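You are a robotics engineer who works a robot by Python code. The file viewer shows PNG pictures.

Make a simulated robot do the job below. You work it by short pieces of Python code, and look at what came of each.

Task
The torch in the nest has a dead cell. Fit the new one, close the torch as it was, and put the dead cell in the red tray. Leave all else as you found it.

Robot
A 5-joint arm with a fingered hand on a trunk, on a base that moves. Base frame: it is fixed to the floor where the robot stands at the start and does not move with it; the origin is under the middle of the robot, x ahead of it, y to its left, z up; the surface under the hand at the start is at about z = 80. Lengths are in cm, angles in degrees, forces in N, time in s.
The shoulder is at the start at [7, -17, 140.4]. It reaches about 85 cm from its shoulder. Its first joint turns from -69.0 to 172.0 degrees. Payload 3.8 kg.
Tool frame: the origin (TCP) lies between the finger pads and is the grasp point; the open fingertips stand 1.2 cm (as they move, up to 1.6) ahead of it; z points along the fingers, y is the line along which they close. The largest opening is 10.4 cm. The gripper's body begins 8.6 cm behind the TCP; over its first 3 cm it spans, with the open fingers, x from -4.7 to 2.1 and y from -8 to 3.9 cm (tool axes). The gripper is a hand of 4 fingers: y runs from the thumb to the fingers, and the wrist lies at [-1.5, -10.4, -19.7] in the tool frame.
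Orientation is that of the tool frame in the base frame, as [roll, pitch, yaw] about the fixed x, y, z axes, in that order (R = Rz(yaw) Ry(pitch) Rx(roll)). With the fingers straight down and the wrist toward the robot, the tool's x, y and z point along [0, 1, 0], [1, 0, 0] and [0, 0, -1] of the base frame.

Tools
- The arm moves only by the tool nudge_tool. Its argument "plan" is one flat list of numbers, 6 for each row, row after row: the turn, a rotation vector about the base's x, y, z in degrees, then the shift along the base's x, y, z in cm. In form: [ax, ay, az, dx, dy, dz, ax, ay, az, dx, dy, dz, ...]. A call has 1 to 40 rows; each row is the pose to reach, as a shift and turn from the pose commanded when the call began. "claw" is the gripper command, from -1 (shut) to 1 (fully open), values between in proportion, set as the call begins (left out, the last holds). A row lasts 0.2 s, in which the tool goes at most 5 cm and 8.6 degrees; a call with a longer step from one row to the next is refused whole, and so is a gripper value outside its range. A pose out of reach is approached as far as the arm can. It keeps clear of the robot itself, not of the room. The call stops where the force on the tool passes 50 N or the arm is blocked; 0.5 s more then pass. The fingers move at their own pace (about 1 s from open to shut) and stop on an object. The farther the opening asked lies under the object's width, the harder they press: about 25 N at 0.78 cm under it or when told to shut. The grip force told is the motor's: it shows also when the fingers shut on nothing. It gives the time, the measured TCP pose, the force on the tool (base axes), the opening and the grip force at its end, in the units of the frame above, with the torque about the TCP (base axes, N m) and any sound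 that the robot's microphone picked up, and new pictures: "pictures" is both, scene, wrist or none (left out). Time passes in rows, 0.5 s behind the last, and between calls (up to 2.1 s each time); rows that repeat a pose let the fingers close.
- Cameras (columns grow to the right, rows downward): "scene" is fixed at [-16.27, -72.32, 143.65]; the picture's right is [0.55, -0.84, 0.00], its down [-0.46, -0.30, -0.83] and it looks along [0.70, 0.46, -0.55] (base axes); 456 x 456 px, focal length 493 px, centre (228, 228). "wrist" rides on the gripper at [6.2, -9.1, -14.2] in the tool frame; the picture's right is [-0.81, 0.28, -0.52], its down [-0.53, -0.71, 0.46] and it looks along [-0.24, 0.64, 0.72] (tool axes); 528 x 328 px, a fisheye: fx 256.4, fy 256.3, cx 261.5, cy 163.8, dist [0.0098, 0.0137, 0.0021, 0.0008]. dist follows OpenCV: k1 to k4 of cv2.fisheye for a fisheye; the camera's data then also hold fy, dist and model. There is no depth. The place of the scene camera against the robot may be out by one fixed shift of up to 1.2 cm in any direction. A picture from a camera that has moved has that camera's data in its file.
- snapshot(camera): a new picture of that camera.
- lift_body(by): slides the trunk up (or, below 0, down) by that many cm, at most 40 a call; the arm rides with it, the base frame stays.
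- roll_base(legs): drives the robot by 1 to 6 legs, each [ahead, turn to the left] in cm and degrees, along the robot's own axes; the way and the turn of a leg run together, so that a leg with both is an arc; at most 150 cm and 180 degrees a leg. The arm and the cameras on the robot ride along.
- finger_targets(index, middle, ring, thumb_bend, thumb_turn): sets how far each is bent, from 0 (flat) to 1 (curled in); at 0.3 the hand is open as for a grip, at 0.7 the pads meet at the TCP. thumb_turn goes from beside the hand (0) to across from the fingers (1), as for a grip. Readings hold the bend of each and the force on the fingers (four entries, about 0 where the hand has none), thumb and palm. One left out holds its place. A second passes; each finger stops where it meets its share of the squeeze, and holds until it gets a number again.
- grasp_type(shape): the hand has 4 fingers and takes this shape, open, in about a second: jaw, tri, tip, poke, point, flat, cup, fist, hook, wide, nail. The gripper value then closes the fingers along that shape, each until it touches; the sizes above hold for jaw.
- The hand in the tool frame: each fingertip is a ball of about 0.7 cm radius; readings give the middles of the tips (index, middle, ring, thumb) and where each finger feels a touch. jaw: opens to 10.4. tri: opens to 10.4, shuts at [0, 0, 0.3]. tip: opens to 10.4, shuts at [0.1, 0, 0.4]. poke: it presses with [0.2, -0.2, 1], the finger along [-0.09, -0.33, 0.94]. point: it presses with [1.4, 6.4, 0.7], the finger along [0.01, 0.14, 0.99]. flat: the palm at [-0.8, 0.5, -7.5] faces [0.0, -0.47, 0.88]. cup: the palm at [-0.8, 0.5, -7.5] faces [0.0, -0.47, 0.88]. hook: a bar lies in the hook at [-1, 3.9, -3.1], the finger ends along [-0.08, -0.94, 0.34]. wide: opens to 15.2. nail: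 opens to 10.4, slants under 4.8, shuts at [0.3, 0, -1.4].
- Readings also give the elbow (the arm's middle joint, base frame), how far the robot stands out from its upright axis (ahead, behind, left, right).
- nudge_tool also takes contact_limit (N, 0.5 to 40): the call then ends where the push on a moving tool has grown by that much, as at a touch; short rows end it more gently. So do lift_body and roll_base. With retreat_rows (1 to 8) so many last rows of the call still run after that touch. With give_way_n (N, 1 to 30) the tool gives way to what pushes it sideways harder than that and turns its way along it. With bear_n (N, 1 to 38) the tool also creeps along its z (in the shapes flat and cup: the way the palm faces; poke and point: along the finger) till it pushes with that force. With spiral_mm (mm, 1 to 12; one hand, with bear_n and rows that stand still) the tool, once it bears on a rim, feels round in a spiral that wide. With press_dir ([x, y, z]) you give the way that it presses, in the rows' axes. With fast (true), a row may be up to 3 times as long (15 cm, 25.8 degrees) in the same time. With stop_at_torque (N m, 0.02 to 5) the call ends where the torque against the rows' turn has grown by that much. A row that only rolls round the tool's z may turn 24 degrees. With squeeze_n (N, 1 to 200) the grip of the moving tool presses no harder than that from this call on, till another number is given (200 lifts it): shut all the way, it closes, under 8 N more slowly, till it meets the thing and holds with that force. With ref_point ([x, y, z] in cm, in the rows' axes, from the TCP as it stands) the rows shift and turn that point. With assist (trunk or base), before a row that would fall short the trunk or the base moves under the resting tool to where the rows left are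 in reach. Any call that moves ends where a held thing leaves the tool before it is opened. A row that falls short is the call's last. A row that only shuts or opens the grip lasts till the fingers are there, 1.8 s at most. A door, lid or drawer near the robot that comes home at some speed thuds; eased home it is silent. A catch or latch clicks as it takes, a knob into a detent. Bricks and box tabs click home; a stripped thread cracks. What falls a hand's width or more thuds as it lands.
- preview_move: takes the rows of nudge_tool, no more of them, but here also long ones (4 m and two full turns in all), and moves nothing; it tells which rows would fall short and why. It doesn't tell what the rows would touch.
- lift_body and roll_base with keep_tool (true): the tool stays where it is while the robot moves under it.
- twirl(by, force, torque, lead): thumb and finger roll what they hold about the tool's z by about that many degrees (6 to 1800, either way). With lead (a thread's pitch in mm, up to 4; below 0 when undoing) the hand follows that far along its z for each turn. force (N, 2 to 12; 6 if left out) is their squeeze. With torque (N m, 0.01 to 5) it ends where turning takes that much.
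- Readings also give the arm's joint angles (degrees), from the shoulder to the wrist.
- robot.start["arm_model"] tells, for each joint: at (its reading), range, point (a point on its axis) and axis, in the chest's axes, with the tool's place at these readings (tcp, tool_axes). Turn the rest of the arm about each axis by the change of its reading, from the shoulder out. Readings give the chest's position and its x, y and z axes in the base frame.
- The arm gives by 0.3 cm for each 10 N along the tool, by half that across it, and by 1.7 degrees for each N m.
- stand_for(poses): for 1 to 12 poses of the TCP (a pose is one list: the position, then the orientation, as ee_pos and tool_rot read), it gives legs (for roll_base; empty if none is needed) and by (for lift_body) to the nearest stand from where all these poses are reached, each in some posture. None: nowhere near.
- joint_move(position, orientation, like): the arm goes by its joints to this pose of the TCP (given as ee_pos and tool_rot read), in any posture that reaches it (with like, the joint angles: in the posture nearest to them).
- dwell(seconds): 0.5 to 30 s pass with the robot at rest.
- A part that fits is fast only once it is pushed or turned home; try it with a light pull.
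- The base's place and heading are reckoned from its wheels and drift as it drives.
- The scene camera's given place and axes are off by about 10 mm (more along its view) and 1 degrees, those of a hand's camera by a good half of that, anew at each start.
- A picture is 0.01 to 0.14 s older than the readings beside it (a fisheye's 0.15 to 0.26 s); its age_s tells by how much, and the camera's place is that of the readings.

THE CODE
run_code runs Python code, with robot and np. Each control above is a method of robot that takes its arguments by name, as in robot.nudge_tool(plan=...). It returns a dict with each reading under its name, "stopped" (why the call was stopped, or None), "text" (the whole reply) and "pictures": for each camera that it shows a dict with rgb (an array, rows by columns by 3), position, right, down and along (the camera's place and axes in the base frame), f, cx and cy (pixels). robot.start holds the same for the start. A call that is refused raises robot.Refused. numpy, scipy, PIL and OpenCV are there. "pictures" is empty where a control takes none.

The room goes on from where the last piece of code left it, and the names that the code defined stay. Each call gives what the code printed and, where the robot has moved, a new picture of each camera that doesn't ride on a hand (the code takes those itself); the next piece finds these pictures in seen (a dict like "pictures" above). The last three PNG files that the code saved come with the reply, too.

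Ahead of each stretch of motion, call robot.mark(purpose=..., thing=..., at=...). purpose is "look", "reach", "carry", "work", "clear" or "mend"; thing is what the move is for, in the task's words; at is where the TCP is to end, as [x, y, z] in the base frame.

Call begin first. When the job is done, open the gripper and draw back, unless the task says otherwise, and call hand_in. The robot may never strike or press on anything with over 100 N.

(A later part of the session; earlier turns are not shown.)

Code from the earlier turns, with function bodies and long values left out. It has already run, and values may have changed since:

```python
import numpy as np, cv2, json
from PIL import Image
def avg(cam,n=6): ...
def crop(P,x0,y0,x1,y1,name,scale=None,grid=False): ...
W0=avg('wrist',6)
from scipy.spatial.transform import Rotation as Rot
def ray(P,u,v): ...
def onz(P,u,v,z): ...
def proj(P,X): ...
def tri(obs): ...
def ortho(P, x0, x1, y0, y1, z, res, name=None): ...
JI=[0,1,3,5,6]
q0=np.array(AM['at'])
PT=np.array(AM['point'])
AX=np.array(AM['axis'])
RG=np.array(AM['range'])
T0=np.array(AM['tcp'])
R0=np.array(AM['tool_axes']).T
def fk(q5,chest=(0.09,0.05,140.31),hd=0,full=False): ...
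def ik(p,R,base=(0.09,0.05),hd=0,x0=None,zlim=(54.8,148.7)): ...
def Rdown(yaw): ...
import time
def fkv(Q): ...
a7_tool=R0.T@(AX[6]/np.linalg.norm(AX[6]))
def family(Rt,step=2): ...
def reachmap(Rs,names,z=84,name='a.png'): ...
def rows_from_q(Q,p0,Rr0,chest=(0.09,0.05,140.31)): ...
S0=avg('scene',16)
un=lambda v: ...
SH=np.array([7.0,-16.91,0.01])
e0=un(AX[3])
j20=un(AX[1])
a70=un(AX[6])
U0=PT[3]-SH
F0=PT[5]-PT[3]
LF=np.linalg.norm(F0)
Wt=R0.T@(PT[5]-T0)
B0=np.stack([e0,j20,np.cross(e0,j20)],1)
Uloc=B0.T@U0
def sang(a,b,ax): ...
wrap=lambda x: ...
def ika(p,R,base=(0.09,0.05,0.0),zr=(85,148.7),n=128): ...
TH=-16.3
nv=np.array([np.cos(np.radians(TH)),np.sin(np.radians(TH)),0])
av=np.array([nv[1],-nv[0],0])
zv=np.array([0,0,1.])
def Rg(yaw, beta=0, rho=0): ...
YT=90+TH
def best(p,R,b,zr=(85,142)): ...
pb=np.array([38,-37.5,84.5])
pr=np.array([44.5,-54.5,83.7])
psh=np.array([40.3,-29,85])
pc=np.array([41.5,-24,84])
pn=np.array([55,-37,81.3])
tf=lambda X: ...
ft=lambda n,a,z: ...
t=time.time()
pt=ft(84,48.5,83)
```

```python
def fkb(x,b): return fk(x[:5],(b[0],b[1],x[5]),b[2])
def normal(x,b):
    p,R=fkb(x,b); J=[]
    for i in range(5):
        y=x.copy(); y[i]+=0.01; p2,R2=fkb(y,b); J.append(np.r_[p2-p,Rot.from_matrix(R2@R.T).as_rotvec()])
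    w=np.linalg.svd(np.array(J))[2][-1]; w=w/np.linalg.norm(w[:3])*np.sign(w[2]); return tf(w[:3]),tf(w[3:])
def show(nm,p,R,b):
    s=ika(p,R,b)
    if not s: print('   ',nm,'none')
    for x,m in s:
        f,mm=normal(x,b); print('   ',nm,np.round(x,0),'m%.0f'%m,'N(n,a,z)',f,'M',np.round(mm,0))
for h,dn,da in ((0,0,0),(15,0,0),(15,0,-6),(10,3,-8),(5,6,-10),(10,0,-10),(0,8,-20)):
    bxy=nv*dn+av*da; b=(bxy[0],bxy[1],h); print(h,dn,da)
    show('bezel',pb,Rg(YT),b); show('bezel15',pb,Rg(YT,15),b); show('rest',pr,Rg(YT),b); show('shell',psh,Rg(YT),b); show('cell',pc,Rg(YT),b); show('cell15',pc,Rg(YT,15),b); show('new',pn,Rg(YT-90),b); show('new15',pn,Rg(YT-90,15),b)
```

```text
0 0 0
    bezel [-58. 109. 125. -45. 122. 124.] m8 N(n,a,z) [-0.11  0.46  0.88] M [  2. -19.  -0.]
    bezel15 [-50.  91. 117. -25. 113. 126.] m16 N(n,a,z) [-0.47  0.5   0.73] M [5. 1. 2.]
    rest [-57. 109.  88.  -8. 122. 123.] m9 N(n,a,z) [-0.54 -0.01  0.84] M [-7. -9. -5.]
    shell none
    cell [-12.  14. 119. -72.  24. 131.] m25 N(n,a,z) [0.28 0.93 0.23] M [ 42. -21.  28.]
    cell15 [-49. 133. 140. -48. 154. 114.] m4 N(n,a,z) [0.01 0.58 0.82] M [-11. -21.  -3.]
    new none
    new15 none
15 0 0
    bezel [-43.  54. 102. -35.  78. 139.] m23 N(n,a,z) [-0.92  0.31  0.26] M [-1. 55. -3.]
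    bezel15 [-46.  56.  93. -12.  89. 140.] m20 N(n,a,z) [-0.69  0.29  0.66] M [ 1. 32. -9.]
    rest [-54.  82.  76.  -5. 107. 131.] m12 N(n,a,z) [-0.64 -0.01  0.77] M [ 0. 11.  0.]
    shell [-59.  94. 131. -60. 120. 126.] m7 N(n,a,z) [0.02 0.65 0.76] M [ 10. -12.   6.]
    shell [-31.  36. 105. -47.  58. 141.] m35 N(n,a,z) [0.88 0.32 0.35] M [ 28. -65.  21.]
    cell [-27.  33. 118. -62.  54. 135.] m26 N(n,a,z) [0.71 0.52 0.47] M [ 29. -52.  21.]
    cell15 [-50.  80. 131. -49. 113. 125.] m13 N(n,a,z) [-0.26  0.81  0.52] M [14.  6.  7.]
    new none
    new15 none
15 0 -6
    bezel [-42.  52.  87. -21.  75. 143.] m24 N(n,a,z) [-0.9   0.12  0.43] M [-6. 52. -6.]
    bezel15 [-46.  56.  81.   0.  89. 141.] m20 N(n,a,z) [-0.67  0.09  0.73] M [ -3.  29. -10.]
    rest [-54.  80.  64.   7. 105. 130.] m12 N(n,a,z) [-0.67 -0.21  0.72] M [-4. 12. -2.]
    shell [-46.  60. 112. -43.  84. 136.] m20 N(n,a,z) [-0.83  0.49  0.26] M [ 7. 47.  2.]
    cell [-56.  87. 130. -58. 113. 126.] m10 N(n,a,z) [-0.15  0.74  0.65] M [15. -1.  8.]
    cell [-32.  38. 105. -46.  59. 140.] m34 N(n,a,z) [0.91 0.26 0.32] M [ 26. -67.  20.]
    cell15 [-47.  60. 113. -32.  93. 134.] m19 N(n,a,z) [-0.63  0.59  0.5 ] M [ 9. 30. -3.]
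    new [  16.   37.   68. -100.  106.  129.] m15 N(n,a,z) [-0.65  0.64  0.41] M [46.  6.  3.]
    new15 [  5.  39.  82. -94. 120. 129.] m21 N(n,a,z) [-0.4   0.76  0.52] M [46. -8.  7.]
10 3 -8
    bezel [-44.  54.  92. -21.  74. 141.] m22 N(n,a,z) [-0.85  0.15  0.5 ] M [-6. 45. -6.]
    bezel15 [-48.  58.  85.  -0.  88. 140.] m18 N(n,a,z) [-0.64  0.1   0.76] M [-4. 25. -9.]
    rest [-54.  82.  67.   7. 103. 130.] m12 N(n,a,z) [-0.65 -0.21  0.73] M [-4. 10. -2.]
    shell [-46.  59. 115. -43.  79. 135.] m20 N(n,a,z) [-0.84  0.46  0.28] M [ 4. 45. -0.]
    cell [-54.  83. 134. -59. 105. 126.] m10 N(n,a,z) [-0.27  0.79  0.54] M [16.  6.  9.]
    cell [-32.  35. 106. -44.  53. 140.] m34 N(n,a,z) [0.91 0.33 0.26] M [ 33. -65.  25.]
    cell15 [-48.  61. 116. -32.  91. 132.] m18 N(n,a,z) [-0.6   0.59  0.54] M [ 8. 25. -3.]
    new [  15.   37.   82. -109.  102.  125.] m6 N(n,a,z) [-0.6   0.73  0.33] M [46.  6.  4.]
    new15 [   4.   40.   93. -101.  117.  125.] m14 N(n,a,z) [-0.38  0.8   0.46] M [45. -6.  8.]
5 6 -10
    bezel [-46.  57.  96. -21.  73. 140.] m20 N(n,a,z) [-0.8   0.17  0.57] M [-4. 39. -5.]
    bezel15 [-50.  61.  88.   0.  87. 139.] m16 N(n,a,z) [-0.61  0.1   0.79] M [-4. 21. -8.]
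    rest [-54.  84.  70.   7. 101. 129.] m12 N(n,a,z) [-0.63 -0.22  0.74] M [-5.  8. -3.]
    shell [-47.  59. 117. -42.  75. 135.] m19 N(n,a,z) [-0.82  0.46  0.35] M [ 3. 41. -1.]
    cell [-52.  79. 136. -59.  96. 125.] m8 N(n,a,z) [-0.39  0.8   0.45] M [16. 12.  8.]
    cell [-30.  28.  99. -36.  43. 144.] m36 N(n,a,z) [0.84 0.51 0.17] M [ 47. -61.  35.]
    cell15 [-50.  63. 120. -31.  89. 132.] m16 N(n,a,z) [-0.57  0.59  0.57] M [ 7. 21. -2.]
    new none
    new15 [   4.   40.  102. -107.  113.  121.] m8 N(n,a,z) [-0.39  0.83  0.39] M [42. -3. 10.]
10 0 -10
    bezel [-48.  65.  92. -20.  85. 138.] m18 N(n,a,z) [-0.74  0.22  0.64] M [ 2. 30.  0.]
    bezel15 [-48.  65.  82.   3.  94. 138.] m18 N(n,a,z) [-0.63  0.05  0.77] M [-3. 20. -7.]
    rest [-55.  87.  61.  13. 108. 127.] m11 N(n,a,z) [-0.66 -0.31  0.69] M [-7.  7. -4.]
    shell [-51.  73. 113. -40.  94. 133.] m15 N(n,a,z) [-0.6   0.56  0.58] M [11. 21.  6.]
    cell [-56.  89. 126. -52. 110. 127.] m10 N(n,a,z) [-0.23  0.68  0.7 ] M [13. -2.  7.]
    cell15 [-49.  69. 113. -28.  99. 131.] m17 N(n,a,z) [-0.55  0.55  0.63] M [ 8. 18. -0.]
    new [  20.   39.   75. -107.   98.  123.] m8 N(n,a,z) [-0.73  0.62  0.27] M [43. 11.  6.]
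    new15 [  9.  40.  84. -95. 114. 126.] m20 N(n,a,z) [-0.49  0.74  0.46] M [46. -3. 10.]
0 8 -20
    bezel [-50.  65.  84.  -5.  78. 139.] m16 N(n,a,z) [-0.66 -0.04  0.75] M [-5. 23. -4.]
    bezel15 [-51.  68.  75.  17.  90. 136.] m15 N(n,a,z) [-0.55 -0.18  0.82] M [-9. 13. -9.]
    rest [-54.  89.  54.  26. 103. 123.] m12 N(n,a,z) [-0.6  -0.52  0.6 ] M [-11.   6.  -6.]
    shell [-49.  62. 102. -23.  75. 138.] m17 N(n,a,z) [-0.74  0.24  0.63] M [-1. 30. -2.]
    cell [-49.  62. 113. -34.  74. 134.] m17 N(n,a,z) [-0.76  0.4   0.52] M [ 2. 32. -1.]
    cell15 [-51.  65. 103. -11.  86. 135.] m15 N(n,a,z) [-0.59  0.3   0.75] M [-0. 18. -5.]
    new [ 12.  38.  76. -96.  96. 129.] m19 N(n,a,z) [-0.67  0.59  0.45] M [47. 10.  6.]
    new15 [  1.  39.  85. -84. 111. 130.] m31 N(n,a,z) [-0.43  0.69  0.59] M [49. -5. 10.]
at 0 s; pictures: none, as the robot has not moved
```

```python
print('other leg',tf(onz(S0,8,263,0)),' this leg',tf(onz(S0,157,455,0)),tf(onz(S0,150,452,0)),tf(onz(S0,167,450,0)))
print('edge',tf(onz(S0,145,302,80)),tf(onz(S0,300,452,80)),tf(onz(S0,10,168,80)))
print('torch',tf(pb),tf(psh),tf(pc),'rest',tf(pr),'new',tf(pn))
psd=ft(47.5,34,81); ppk=ft(44.3,46.3,82)
for h,dn,da in ((0,0,-20),(0,4,-20),(0,4,-25),(5,4,-16),(5,4,-20),(10,2,-14),(10,2,-18),(10,4,-14),(15,0,-12),(15,0,-16),(5,0,-20)):
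    bxy=nv*dn+av*da; b=(bxy[0],bxy[1],h); print(h,dn,da)
    show('bezel',pb,Rg(YT),b); show('rest',pr,Rg(YT),b); show('shell',psh,Rg(YT),b); show('cell',pc,Rg(YT),b);  show('new',pn,Rg(YT-90),b); show('shelldown',psd,Rg(YT),b); show('park',ppk,Rg(YT),b)
```

```text
other leg [  45.83 -136.02    0.  ]  this leg [45.49 -8.06  0.  ] [ 44.38 -10.32   0.  ] [48.81 -7.43  0.  ]
edge [38.35 10.02 80.  ] [38.1 50.1 80. ] [ 39.57 -63.26  80.  ]
torch [47.   25.33 84.5 ] [46.82 16.52 85.  ] [46.57 11.39 84.  ] rest [58.01 39.82 83.7 ] new [63.17 20.08 81.3 ]
0 0 -20
    bezel [-53.  83.  87.  -6.  96. 132.] m13 N(n,a,z) [-0.62  0.01  0.79] M [-1.  9. -1.]
    rest [-56. 103.  43.  37. 116. 113.] m10 N(n,a,z) [-0.67 -0.62  0.41] M [-14.   5.  -9.]
    shell [-54.  87. 104. -24. 100. 131.] m12 N(n,a,z) [-0.54  0.31  0.78] M [5. 5. 3.]
    cell [-55.  93. 115. -34. 106. 127.] m11 N(n,a,z) [-0.41  0.45  0.79] M [ 7. -2.  4.]
    new none
    shelldown [-53.  84.  69.  12.  97. 126.] m13 N(n,a,z) [-0.61 -0.3   0.73] M [-7.  8. -4.]
    park [-53.  84.  39.  42.  97. 120.] m13 N(n,a,z) [-0.49 -0.73  0.48] M [-15.   6.  -8.]
0 4 -20
    bezel [-51.  74.  86.  -7.  87. 135.] m15 N(n,a,z) [-0.64  0.01  0.77] M [-1. 16. -1.]
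    rest [-55.  96.  50.  30. 109. 119.] m11 N(n,a,z) [-0.63 -0.56  0.53] M [-12.   5.  -7.]
    shell [-52.  75. 105. -25.  88. 134.] m14 N(n,a,z) [-0.63  0.32  0.71] M [ 5. 16.  2.]
    cell [-52.  79. 116. -36.  92. 130.] m14 N(n,a,z) [-0.55  0.5   0.67] M [ 9. 12.  5.]
    new [  22.   40.   78. -105.   89.  120.] m10 N(n,a,z) [-0.82  0.53  0.24] M [41. 16. 10.]
    shelldown [-52.  77.  69.  11.  90. 130.] m14 N(n,a,z) [-0.6  -0.29  0.75] M [-7. 12. -4.]
    park [-52.  79.  40.  40.  92. 123.] m14 N(n,a,z) [-0.44 -0.72  0.53] M [-15.   7.  -8.]
0 4 -25
    bezel [-51.  75.  76.   3.  88. 135.] m15 N(n,a,z) [-0.62 -0.17  0.77] M [-5. 14. -3.]
    rest [-56.  99.  31.  49. 112. 111.] m10 N(n,a,z) [-0.59 -0.76  0.28] M [-16.   7.  -9.]
    rest [122.  71.   4. -84. -57.  91.] m2 N(n,a,z) [0.54 0.83 0.15] M [ 17. -11.  10.]
    shell [-51.  74.  94. -14.  86. 135.] m15 N(n,a,z) [-0.65  0.14  0.75] M [ 1. 17.  0.]
    cell [-51.  74. 105. -25.  87. 133.] m15 N(n,a,z) [-0.64  0.32  0.7 ] M [ 5. 17.  2.]
    new [ 22.  40.  61. -88.  89. 127.] m27 N(n,a,z) [-0.86  0.33  0.39] M [39. 17. 10.]
    shelldown [-52.  79.  58.  22.  92. 127.] m14 N(n,a,z) [-0.56 -0.47  0.69] M [-10.   9.  -6.]
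    park [-53.  85.  20.  60.  98. 113.] m13 N(n,a,z) [-0.34 -0.91  0.25] M [-18.   5. -10.]
    park [125.  83.  18. -98. -70.  90.] m16 N(n,a,z) [0.25 0.94 0.24] M [18. -8. 10.]
5 4 -16
    bezel [-49.  64.  86. -10.  81. 139.] m17 N(n,a,z) [-0.71  0.05  0.71] M [-3. 27. -3.]
    rest [-54.  88.  56.  22. 105. 125.] m12 N(n,a,z) [-0.63 -0.45  0.63] M [-10.   7.  -5.]
    shell [-49.  64. 105. -29.  80. 137.] m17 N(n,a,z) [-0.74  0.35  0.57] M [ 3. 31.  0.]
    cell [-50.  69. 118. -42.  85. 132.] m16 N(n,a,z) [-0.67  0.55  0.5 ] M [ 9. 27.  4.]
    new [ 15.  38.  73. -98.  98. 128.] m17 N(n,a,z) [-0.7   0.58  0.41] M [46. 10.  6.]
    shelldown [-50.  68.  70.   7.  85. 134.] m16 N(n,a,z) [-0.63 -0.22  0.75] M [-7. 19. -4.]
    park [-50.  70.  42.  34.  87. 130.] m16 N(n,a,z) [-0.45 -0.64  0.62] M [-14.  10.  -8.]
5 4 -20
    bezel [-49.  65.  79.  -3.  82. 139.] m17 N(n,a,z) [-0.67 -0.07  0.74] M [-5. 24. -3.]
    rest [-55.  89.  45.  32. 106. 121.] m11 N(n,a,z) [-0.61 -0.59  0.52] M [-12.   7.  -7.]
    shell [-48.  63.  96. -20.  79. 139.] m18 N(n,a,z) [-0.74  0.21  0.64] M [-0. 31. -1.]
    cell [-49.  63. 107. -31.  80. 135.] m17 N(n,a,z) [-0.75  0.38  0.54] M [ 3. 32.  0.]
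    new [ 16.  38.  60. -85.  97. 132.] m30 N(n,a,z) [-0.75  0.41  0.51] M [44. 11.  6.]
    shelldown [-50.  70.  62.  15.  86. 132.] m16 N(n,a,z) [-0.59 -0.35  0.73] M [-9. 16. -5.]
    park [-51.  73.  32.  45.  90. 124.] m15 N(n,a,z) [-0.39 -0.78  0.49] M [-16.   7.  -9.]
10 2 -14
    bezel [-46.  59.  82. -10.  79. 141.] m20 N(n,a,z) [-0.76  0.03  0.65] M [-4. 34. -4.]
    rest [-54.  84.  54.  21. 105. 126.] m12 N(n,a,z) [-0.64 -0.43  0.63] M [-9.  9. -5.]
    shell [-46.  58. 100. -28.  78. 139.] m20 N(n,a,z) [-0.83  0.29  0.47] M [-0. 43. -2.]
    cell [-48.  63. 114. -42.  83. 134.] m18 N(n,a,z) [-0.77  0.51  0.38] M [ 7. 38.  2.]
    new [ 16.  38.  61. -89. 102. 132.] m26 N(n,a,z) [-0.71  0.5   0.5 ] M [45.  8.  4.]
    shelldown [-48.  63.  66.   6.  84. 136.] m18 N(n,a,z) [-0.65 -0.22  0.72] M [-7. 23. -4.]
    park [-49.  65.  39.  34.  86. 131.] m17 N(n,a,z) [-0.46 -0.64  0.61] M [-14.  11.  -8.]
10 2 -18
    bezel [-47.  60.  74.  -2.  81. 141.] m19 N(n,a,z) [-0.71 -0.09  0.7 ] M [-6. 29. -4.]
    rest [-55.  85.  43.  31. 106. 123.] m11 N(n,a,z) [-0.62 -0.58  0.53] M [-12.   9.  -7.]
    shell [-46.  57.  91. -20.  78. 141.] m20 N(n,a,z) [-0.81  0.16  0.56] M [-3. 40. -3.]
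    cell [-46.  57. 102. -31.  77. 138.] m20 N(n,a,z) [-0.85  0.31  0.43] M [-0. 45. -2.]
    new [ 18.  39.  48. -78. 100. 135.] m37 N(n,a,z) [-0.77  0.29  0.57] M [39. 10.  6.]
    shelldown [-49.  65.  58.  15.  86. 134.] m17 N(n,a,z) [-0.61 -0.35  0.71] M [-9. 19. -5.]
    park [-50.  69.  29.  45.  90. 126.] m16 N(n,a,z) [-0.39 -0.77  0.5 ] M [-16.   7.  -9.]
10 4 -14
    bezel [-44.  54.  79.  -8.  73. 143.] m22 N(n,a,z) [-0.78 -0.04  0.62] M [-9. 40. -7.]
    rest [-53.  80.  55.  20. 102. 128.] m13 N(n,a,z) [-0.63 -0.42  0.65] M [-8. 10. -5.]
    shell [-41.  48.  93. -24.  67. 143.] m25 N(n,a,z) [-0.93  0.08  0.36] M [-13.  56. -11.]
    cell [-35.  38.  94. -30.  57. 144.] m31 N(n,a,z) [-0.99 -0.16  0.04] M [-29.  68. -22.]
    new [ 12.  37.  62. -87. 104. 135.] m28 N(n,a,z) [-0.64  0.53  0.56] M [47.  6.  3.]
    shelldown [-47.  59.  64.   8.  80. 138.] m19 N(n,a,z) [-0.65 -0.25  0.72] M [-9. 26. -6.]
    park [-48.  63.  38.  35.  83. 133.] m18 N(n,a,z) [-0.43 -0.65  0.62] M [-15.  11.  -8.]
15 0 -12
    bezel [-43.  54.  76.  -9.  78. 143.] m23 N(n,a,z) [-0.81 -0.01  0.59] M [-7. 42. -6.]
    rest [-54.  80.  51.  21. 105. 128.] m12 N(n,a,z) [-0.65 -0.43  0.63] M [-8. 11. -5.]
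    shell [-42.  51.  92. -26.  74. 142.] m24 N(n,a,z) [-0.93  0.16  0.32] M [-7. 56. -7.]
    cell [-43.  54. 107. -39.  77. 137.] m23 N(n,a,z) [-0.93  0.33  0.17] M [-1. 57. -3.]
    new [ 18.  38.  49. -81. 105. 136.] m34 N(n,a,z) [-0.74  0.37  0.56] M [40.  8.  4.]
    shelldown [-46.  59.  62.   7.  83. 138.] m20 N(n,a,z) [-0.68 -0.24  0.69] M [-8. 27. -5.]
    park [-47.  61.  35.  34.  86. 133.] m19 N(n,a,z) [-0.46 -0.65  0.6 ] M [-14.  12.  -8.]
15 0 -16
    bezel [-44.  56.  69.  -1.  80. 143.] m22 N(n,a,z) [-0.75 -0.12  0.65] M [-7. 35. -5.]
    rest [-54.  81.  40.  31. 106. 124.] m12 N(n,a,z) [-0.63 -0.57  0.52] M [-11.  10.  -6.]
    shell [-42.  52.  84. -18.  75. 144.] m24 N(n,a,z) [-0.89  0.08  0.46] M [-7. 51. -7.]
    cell [-41.  49.  94. -28.  72. 142.] m25 N(n,a,z) [-0.96  0.14  0.25] M [-9. 60. -8.]
    new [ 21.  39.  36. -71. 102. 137.] m34 N(n,a,z) [-0.79  0.13  0.6 ] M [29. 11.  6.]
    shelldown [-47.  61.  54.  15.  85. 136.] m19 N(n,a,z) [-0.62 -0.36  0.69] M [-9. 22. -6.]
    park [-48.  65.  25.  45.  89. 128.] m18 N(n,a,z) [-0.39 -0.78  0.49] M [-16.   7.  -9.]
5 0 -20
    bezel [-51.  74.  80.  -4.  91. 135.] m15 N(n,a,z) [-0.65 -0.04  0.76] M [-2. 16. -1.]
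    rest [-56.  96.  39.  38. 113. 116.] m10 N(n,a,z) [-0.64 -0.64  0.41] M [-14.   7.  -8.]
    shell [-52.  75.  98. -21.  92. 134.] m14 N(n,a,z) [-0.63  0.27  0.73] M [ 5. 17.  2.]
    cell [-53.  80. 109. -32.  97. 131.] m13 N(n,a,z) [-0.55  0.45  0.7 ] M [ 9. 12.  4.]
    new [ 25.  41.  62. -94.  91. 124.] m21 N(n,a,z) [-0.88  0.36  0.31] M [37. 17.  9.]
    shelldown [-52.  76.  63.  14.  93. 129.] m14 N(n,a,z) [-0.61 -0.35  0.72] M [-8. 12. -4.]
    park [-52.  79.  31.  46.  96. 121.] m14 N(n,a,z) [-0.44 -0.78  0.44] M [-16.   7.  -9.]
at 0 s; pictures: none, as the robot has not moved
```

```python
LOG=[]; last=dict(robot.start)
def keep(r,tag=''):
    global last
    last=r; LOG.append((tag,{k:v for k,v in r.items() if k!='pictures'})); return r
def brief(r):
    ks=['t','stopped','ee_pos','tool_rot','wrist_force','torque','grip_width','grip_force','finger forces','fingertips','joint angles','chest position','robot x, y, heading']
    print(' | '.join(f'{k}: {r[k]}' for k in ks if k in r))
    extra=[k for k in r if k not in robot.start and k not in ks]
    for k in extra: print('  ',k,':',r[k])
    print('   table frame',tf(np.array(r['ee_pos'])))
def state():
    q=np.array(last['joint angles'])[JI]; c=last['chest position']; ax=np.array(last['chest axes'])
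    return np.r_[q,c[2]],(c[0],c[1],np.degrees(np.arctan2(ax[0][1],ax[0][0])))
def rows_q(Q,xs,b):
    p0,Ra=fkb(xs,b); rows=[]
    for q in Q:
        p,R=fkb(np.r_[q[:5],xs[5]],b); rows.append(np.r_[np.degrees(Rot.from_matrix(R@Ra.T).as_rotvec()),p-p0])
    return np.array(rows)
def maxstep(rows):
    r=np.vstack([np.zeros(6),rows]); dp=np.linalg.norm(np.diff(r[:,3:],axis=0),axis=1)
    Rs=Rot.from_rotvec(np.radians(r[:,:3])); da=np.degrees((Rs[1:]*Rs[:-1].inv()).magnitude()); return dp.max(),da.max()
def ease(n):
    s=np.linspace(0,1,n+1)[1:]; return s-np.sin(2*np.pi*s)/(2*np.pi)*0.8
def jrows(qt,xs=None,b=None,vmax=4.0,wmax=7.0,nmin=3):
    if xs is None: xs,b=state()
    for n in range(nmin,41):
        Q=[xs[:5]+(np.array(qt[:5])-xs[:5])*s for s in ease(n)]; rows=rows_q(Q,xs,b); dp,da=maxstep(rows)
        if dp<=vmax and da<=wmax: break
    return rows
flat=lambda rows:[round(float(v),4) for v in np.ravel(rows)]
bxy=nv*3-17*av; BS=(bxy[0],bxy[1],5.0); print(BS)
xb=best(pb,Rg(YT),BS)[0]; print(xb)
xs,b=state(); rows=jrows(xb,xs,b); print(len(rows),maxstep(rows))
print(robot.preview_move(plan=flat(rows))['text'])
robot.mark(purpose='reach',thing="torch's bezel ring",at=[38,-37.5,94.5])
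r=keep(robot.lift_body(by=8.0),'up'); brief(r)
r=keep(robot.nudge_tool(plan=flat(rows),pictures='wrist'),'pre'); brief(r)
print(fkb(*state()))
W1=avg('wrist',4); crop(W1,0,0,528,328,'a.png',scale=3)
```

```text
(np.float64(7.6507499275789534), np.float64(15.474689836815815), 5.0)
[-49.39  66.68  85.12  -8.9   83.37 137.84]
12 (np.float64(3.7796448930494604), np.float64(3.179443741983281))
every row is in reach
fingertips at the last pose, as now bent (base frame): [[31.2, -57.0, 86.7], [30.7, -58.6, 86.6], [30.1, -60.2, 87.0], [20.1, -53.3, 86.8]]
t: 1.5 | stopped: None | ee_pos: [40.81, -64.2, 112.51] | tool_rot: [180.0, -0.1, 90.0] | wrist_force: [0.6, 0.1, -0.1] | torque: [-0.05, 0.01, 0.01] | grip_width: 10.39 | grip_force: 0.0 | finger forces: [0.0, 0.0, 0.0, 0.1, 0.0, 0.0] | fingertips: [[0.59, 5.85, 0.33], [-1.11, 5.87, 0.36], [-2.77, 5.88, 0.01], [-0.04, -5.93, 0.2]] | joint angles: [-53.0, 100.5, 0.0, 62.7, 0.0, 27.4, 100.6] | chest position: [-0.01, -0.11, 148.43] | robot x, y, heading: [-0.14, -0.17, 0.0]
   table frame [ 57.19  50.17 112.51]
t: 4.4 | stopped: None | ee_pos: [25.53, -55.42, 95.01] | tool_rot: [-179.9, 0.3, 68.8] | wrist_force: [0.2, 0.3, 0.1] | torque: [0.02, -0.01, 0.03] | grip_width: 10.39 | grip_force: 0.0 | finger forces: [0.1, 0.0, 0.0, 0.0, 0.0, 0.0] | fingertips: [[0.59, 5.85, 0.33], [-1.11, 5.87, 0.36], [-2.77, 5.88, 0.01], [-0.04, -5.93, 0.2]] | joint angles: [-49.5, 66.7, 0.0, 85.1, 0.0, -9.0, 83.3] | chest position: [-0.01, -0.08, 148.46] | robot x, y, heading: [-0.14, -0.17, 0.0]
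   joints allow a turn about the tool's z of : [10.0, 0.0]
   table frame [40.06 46.03 95.01]
(array([ 25.48, -55.57,  95.09]), array([[ 0.36,  0.93, -0.  ],
       [ 0.93, -0.36, -0.  ],
       [-0.  , -0.  , -1.  ]]))
at 4 s; pictures: scene, a.png
```

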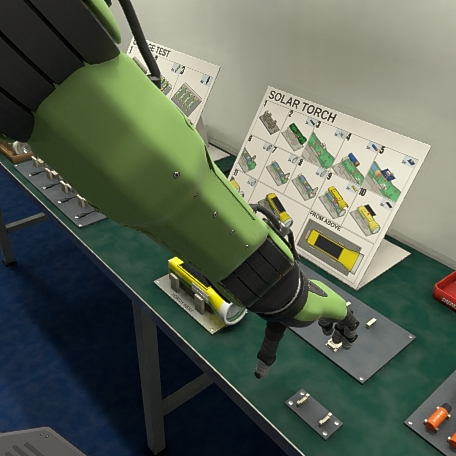

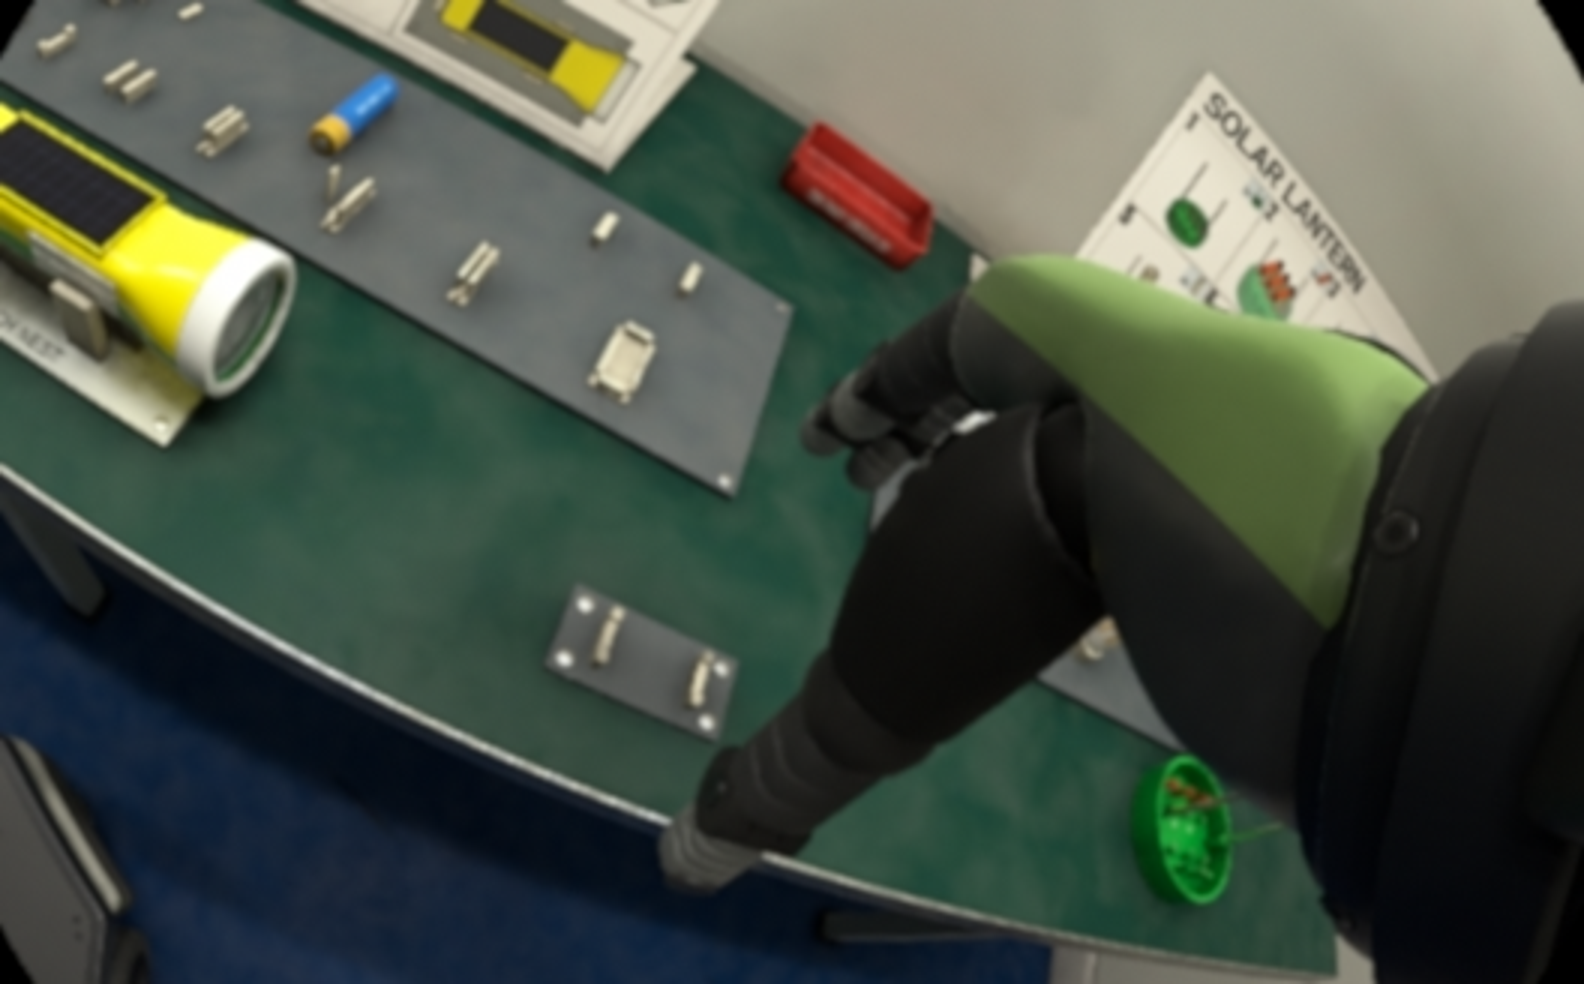

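```python
S1=avg('scene',12); W1=avg('wrist',8); st1=dict(last)
crop(S1,300,125,410,215,'a.png')
crop(W1,0,25,115,155,'b.png',grid=True)
crop(W1,135,60,275,175,'c.png',grid=True)
for k,(a,b_) in {'mat screw':((461,775),(724,481)),'mat screw far':((630,597),(782,307)),'s1':((267,847),(585,605)),'s2':((229,886),(565,658)),'s3':((374,949),(721,667)),'cardcorner':((503,404),(609,172)),'cell+':((222,325),(322,142))}.items():
    X,e=tri([(W0,a[0]/3,a[1]/3),(W1,b_[0]/3,b_[1]/3)]); print(k,tf(X),np.array(e))
```

```text
mat screw [54.42 47.54 80.81] [0.16 0.16]
mat screw far [68.24 47.38 81.02] [0.15 0.15]
s1 [45.24 43.57 80.73] [0.17 0.17]
s2 [42.7  43.6  80.83] [0.16 0.16]
s3 [45.35 50.05 80.77] [0.14 0.14]
cardcorner [71.1  33.97 80.91] [0.25 0.25]
cell+ [59.98 20.62 81.92] [0.25 0.25]
at 4 s; pictures: a.png, b.png, c.png
```

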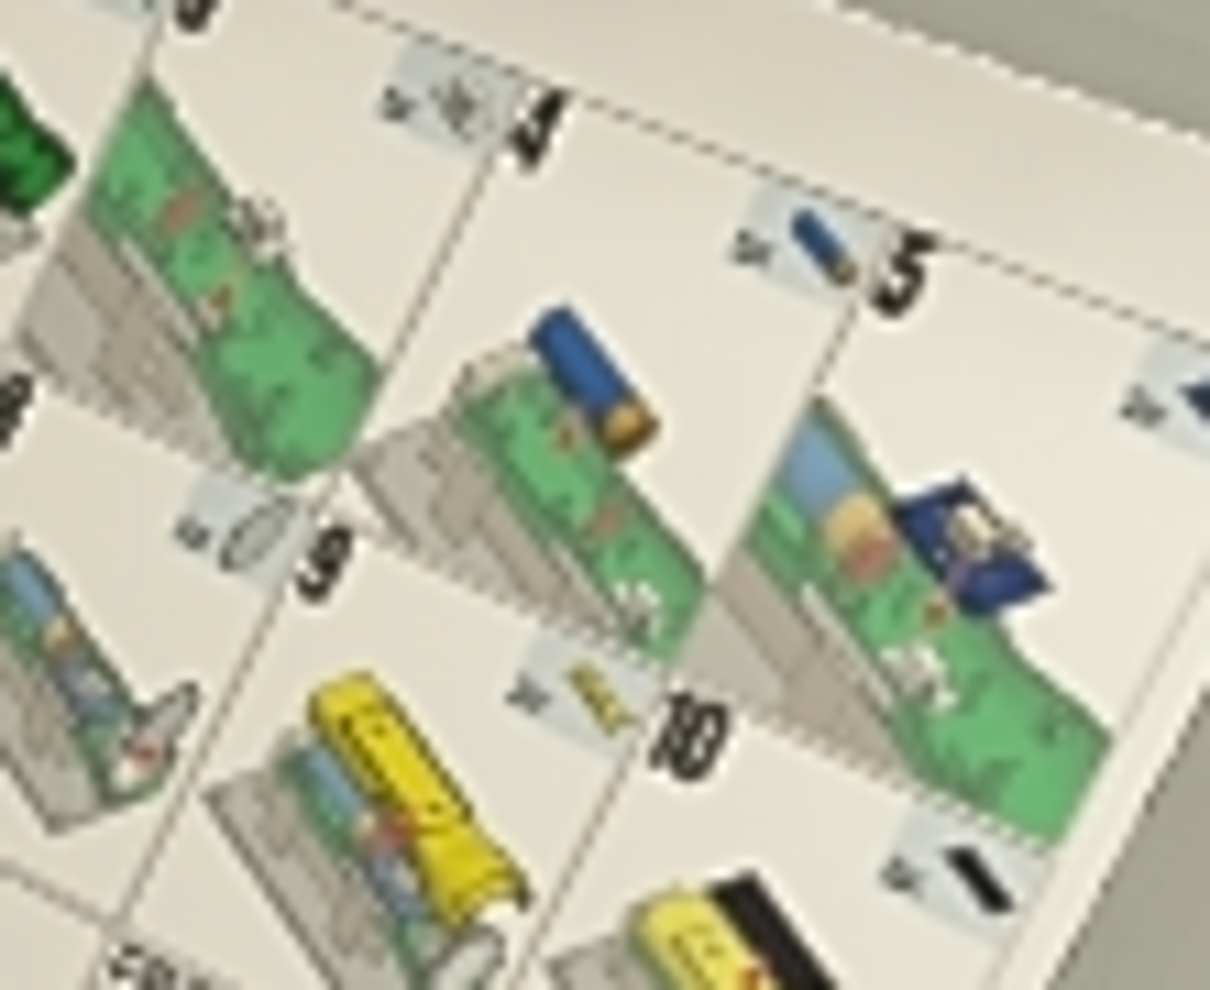

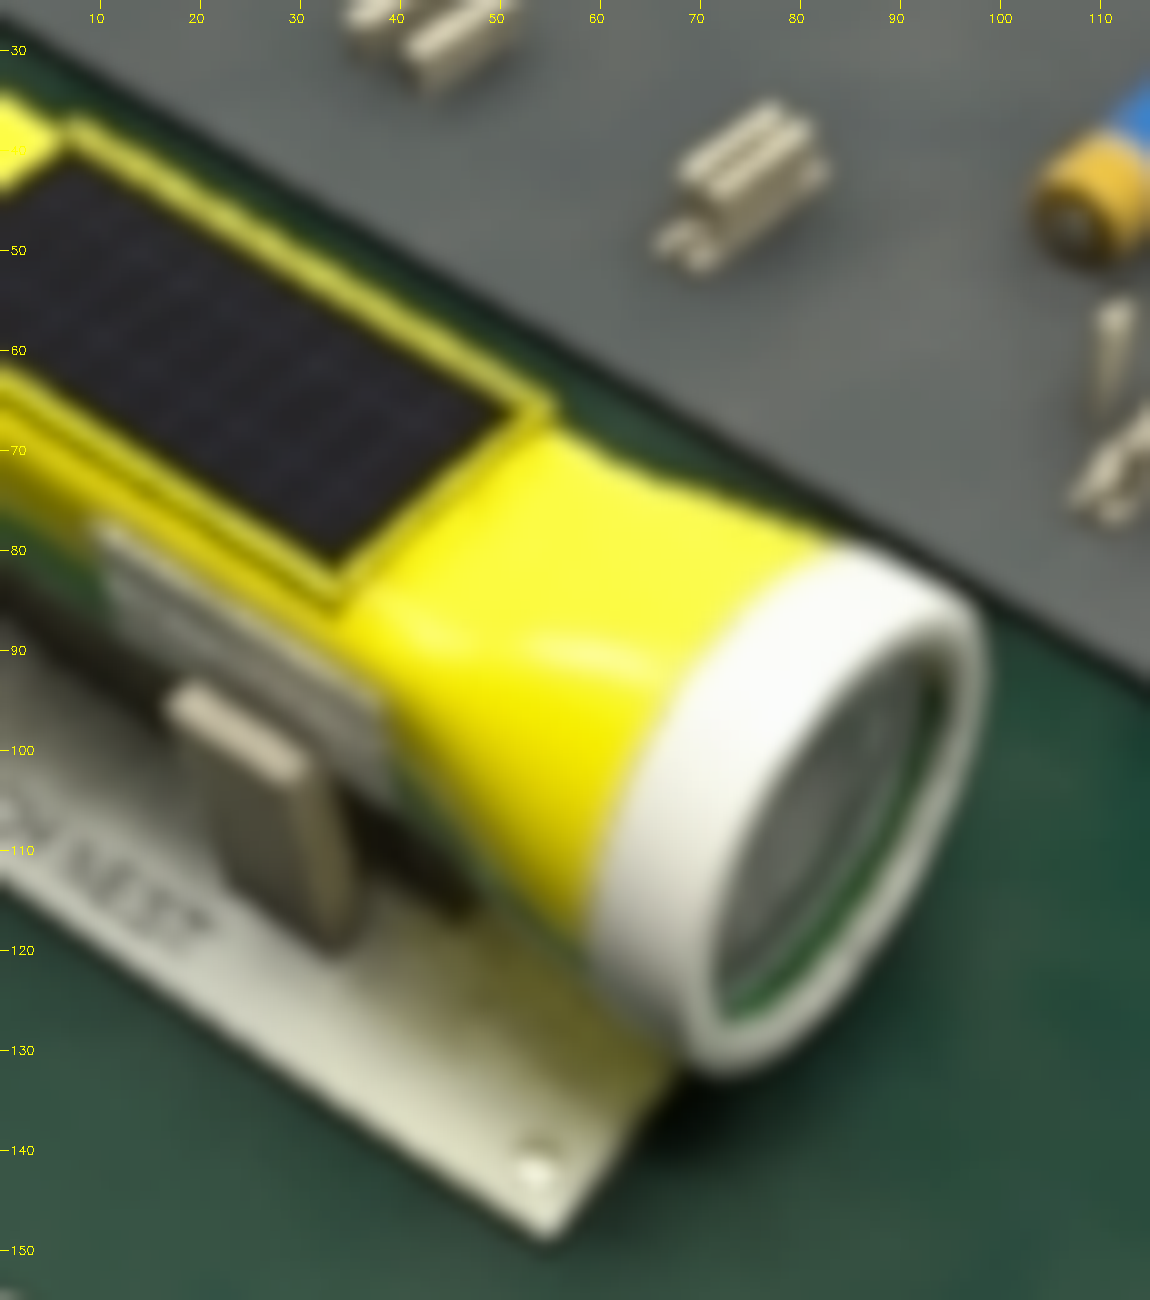

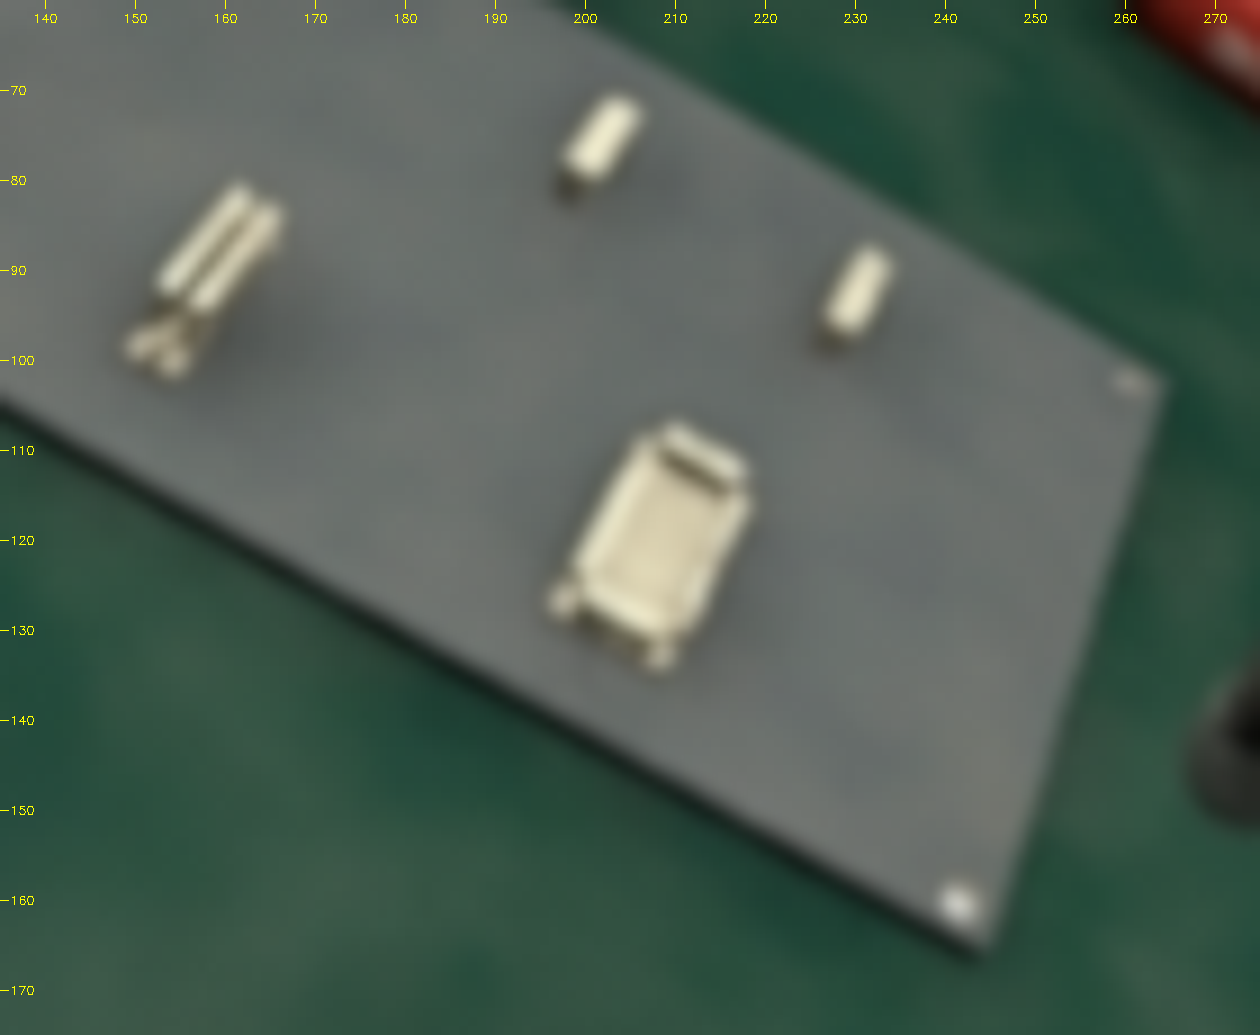

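```python
robot.mark(purpose='reach',thing="torch's bezel ring",at=[38,-37.5,95])
r=keep(robot.roll_base(legs=[[0,63.5],[17.4,0],[0,-58.5]]),'drive'); brief(r)
print(state(),fkb(*state()))
S2=avg('scene',8); W2=avg('wrist',8); st2=dict(last); crop(W2,0,0,528,328,'a.png',scale=3)
```

```text
t: 11.4 | stopped: None | ee_pos: [38.41, -36.96, 95.02] | tool_rot: [180.0, 0.0, 75.0] | wrist_force: [0.1, 0.4, -0.2] | torque: [0.01, -0.02, 0.02] | grip_width: 10.37 | grip_force: 0.0 | finger forces: [0.0, 0.0, 0.0, 0.0, 0.0, 0.0] | fingertips: [[0.59, 5.85, 0.33], [-1.11, 5.87, 0.36], [-2.77, 5.88, 0.01], [-0.04, -5.93, 0.2]] | joint angles: [-49.4, 66.7, 0.0, 85.0, 0.0, -8.7, 83.3] | chest position: [7.12, 15.59, 148.45] | robot x, y, heading: [7.28, 15.46, 5.9]
   table frame [47.24 24.69 95.02]
(array([-49.4 ,  66.7 ,  85.  ,  -8.7 ,  83.3 , 148.45]), (7.12, 15.59, np.float64(6.240223505519041))) (array([ 38.59, -36.77,  95.12]), array([[ 0.26,  0.97,  0.  ],
       [ 0.97, -0.26, -0.  ],
       [-0.  ,  0.  , -1.  ]]))
at 11 s; pictures: scene, a.png
```

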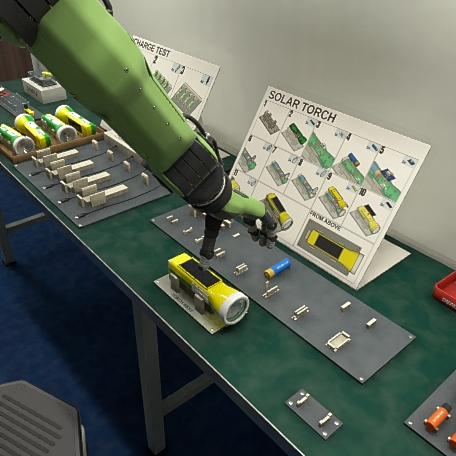

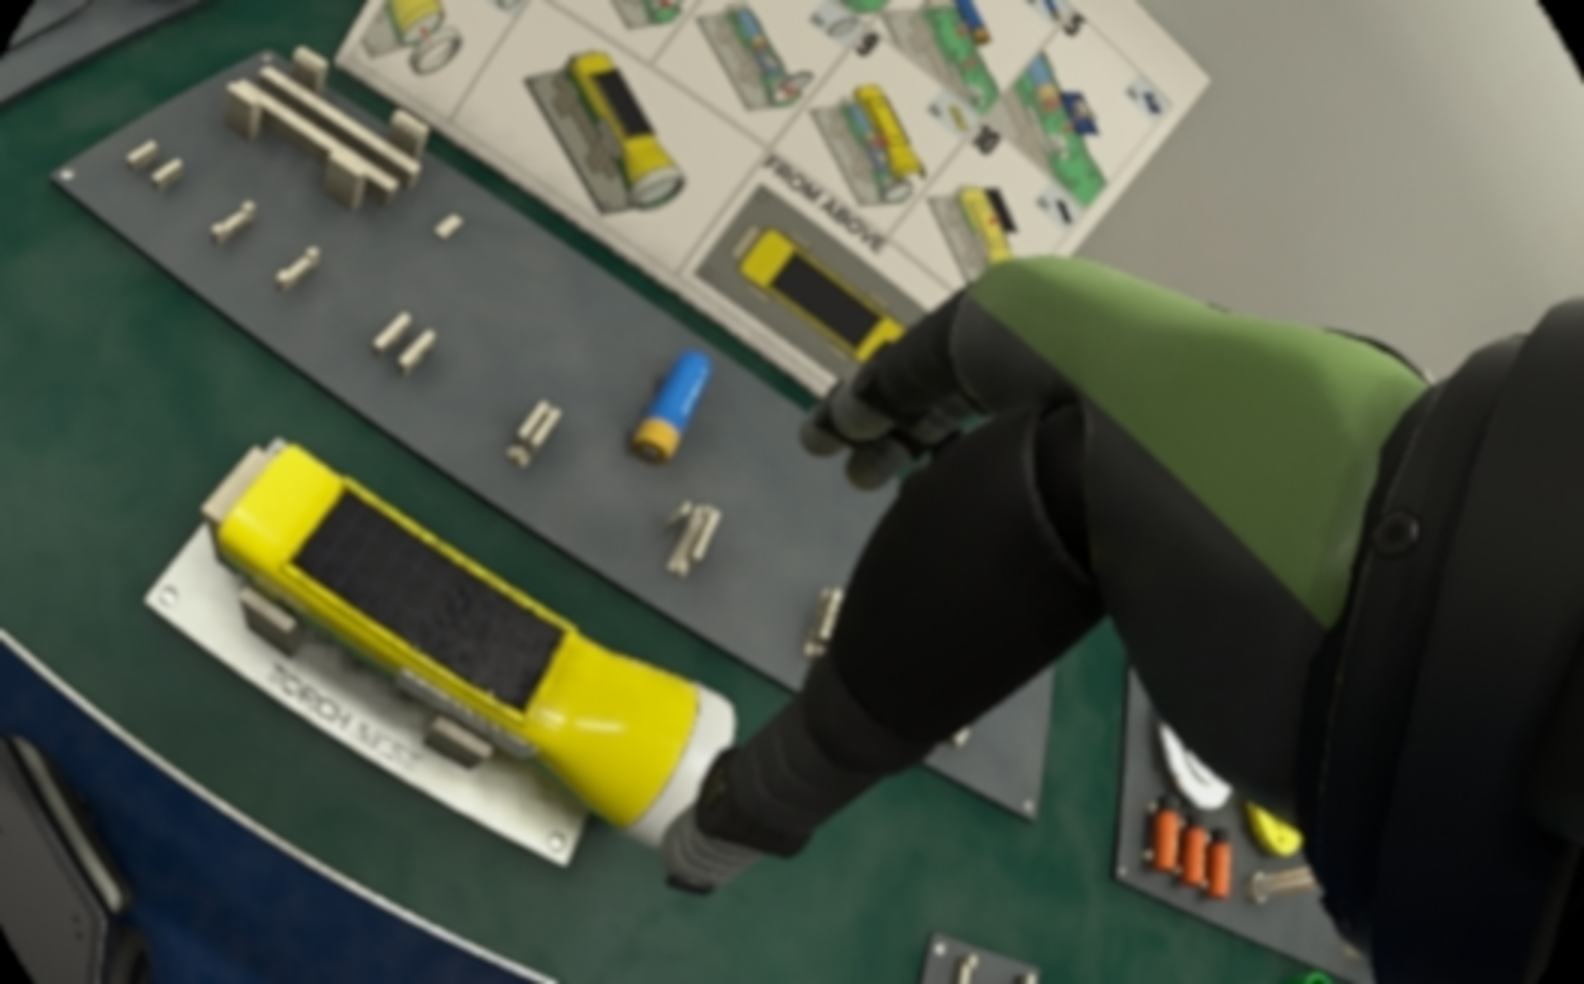

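```python
V={'S':S0,'W0':W0,'W1':W1,'W2':W2}
OB={ # name: {view:(u,v)} in 3x pixel coordinates
'm_nl':{'S':(459,660),'W2':(67,174)},
'm_fl':{'S':(601,601),'W2':(268,58)},
'm_nr':{'S':(1085,1135),'W0':(461,775),'W1':(724,481),'W2':(1028,806)},
'm_fr':{'S':(1232,1010),'W0':(630,597),'W1':(782,307)},
'n_nl':{'S':(473,845),'W2':(168,596)},
'n_nr':{'S':(636,990),'W1':(161,425),'W2':(557,841)},
's1':{'S':(907,1182),'W0':(267,847),'W1':(585,605),'W2':(940,948)},
's2':{'S':(873,1209),'W0':(229,886),'W1':(565,658)},
's3':{'S':(1010,1270),'W0':(374,949),'W1':(721,667)},
's4':{'S':(976,1301),'W1':(706,722)},
'm2':{'S':(1230,1269),'W0':(590,916),'W2':(1122,871)},
'card_bl':{'S':(654,604),'W0':(186,34),'W2':(336,62)},
'card_br':{'S':(1070,868),'W0':(503,404),'W1':(609,172)},
'p_fl':{'S':(577,777),'W1':(22,118),'W2':(347,490)},
'p_fr':{'S':(660,841),'W1':(156,198),'W2':(567,630)},
'p_nr':{'S':(621,863),'W1':(100,247),'W2':(524,712)},
'p_nl':{'S':(537,795),'W2':(292,563)},
'nc_nl':{'S':(460,844),'W2':(145,600)},
'nc_nr':{'S':(637,1002),'W1':(164,447),'W2':(567,865)},
'mc_nl':{'S':(448,659),'W2':(51,178)},
'mc_nr':{'S':(1087,1149),'W0':(464,792),'W1':(733,497),'W2':(1033,821)},
}
OB={k:{v:np.array(p)/3. for v,p in d.items()} for k,d in OB.items()}
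def centroid(P,uv,r=3.2,it=4):
    g=P['f32'].mean(2); H,Wd=g.shape; uv=np.array(uv,float); Y,X=np.mgrid[0:H,0:Wd]+0.5
    for i in range(it):
        d=np.hypot(X-uv[0],Y-uv[1]); bg=np.percentile(g[(d>r)&(d<r+1.5)],70); w=np.clip(g-bg,0,None)*np.clip(r-d,0,1); w=np.minimum(w,0.7*w.max())
        uv=np.array([(w*X).sum(),(w*Y).sum()])/w.sum()
    return uv
for k in ('m_nl','m_fl','m_nr','m_fr','s1','s2','s3','s4','m2'):
    for v in OB[k]: OB[k][v]=centroid(V[v],OB[k][v],r=2.6 if v=='S' else 3.6)
def montage(items,name,h=8,sc=11,cols=8):
    T=[]
    for lab,P,uv,*more in items:
        M=np.array([[1/sc,0,uv[0]-h-0.5+0.5/sc],[0,1/sc,uv[1]-h-0.5+0.5/sc]]); t=cv2.warpAffine(P['rgb'],M,(2*h*sc,2*h*sc),flags=cv2.INTER_CUBIC|cv2.WARP_INVERSE_MAP)
        cv2.drawMarker(t,(h*sc,h*sc),(255,0,0),cv2.MARKER_CROSS,11,1)
        for m in more: cv2.drawMarker(t,(int((m[0]-uv[0]+h)*sc),int((m[1]-uv[1]+h)*sc)),(0,255,255),cv2.MARKER_TILTED_CROSS,9,1)
        cv2.putText(t,lab,(2,12),0,0.45,(0,255,255),1); T.append(t)
    while len(T)%cols: T.append(np.zeros_like(T[0]))
    Image.fromarray(np.vstack([np.hstack(T[i:i+cols]) for i in range(0,len(T),cols)])).save(name)
montage([(k+' '+v,V[v],uv) for k,d in OB.items() for v,uv in d.items()],'a.png')
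crop(W2,210,110,330,310,'b.png',grid=True)
crop(S2,190,200,290,270,'c.png',grid=True)
```

```text
at 11 s; pictures: a.png, b.png, c.png
```

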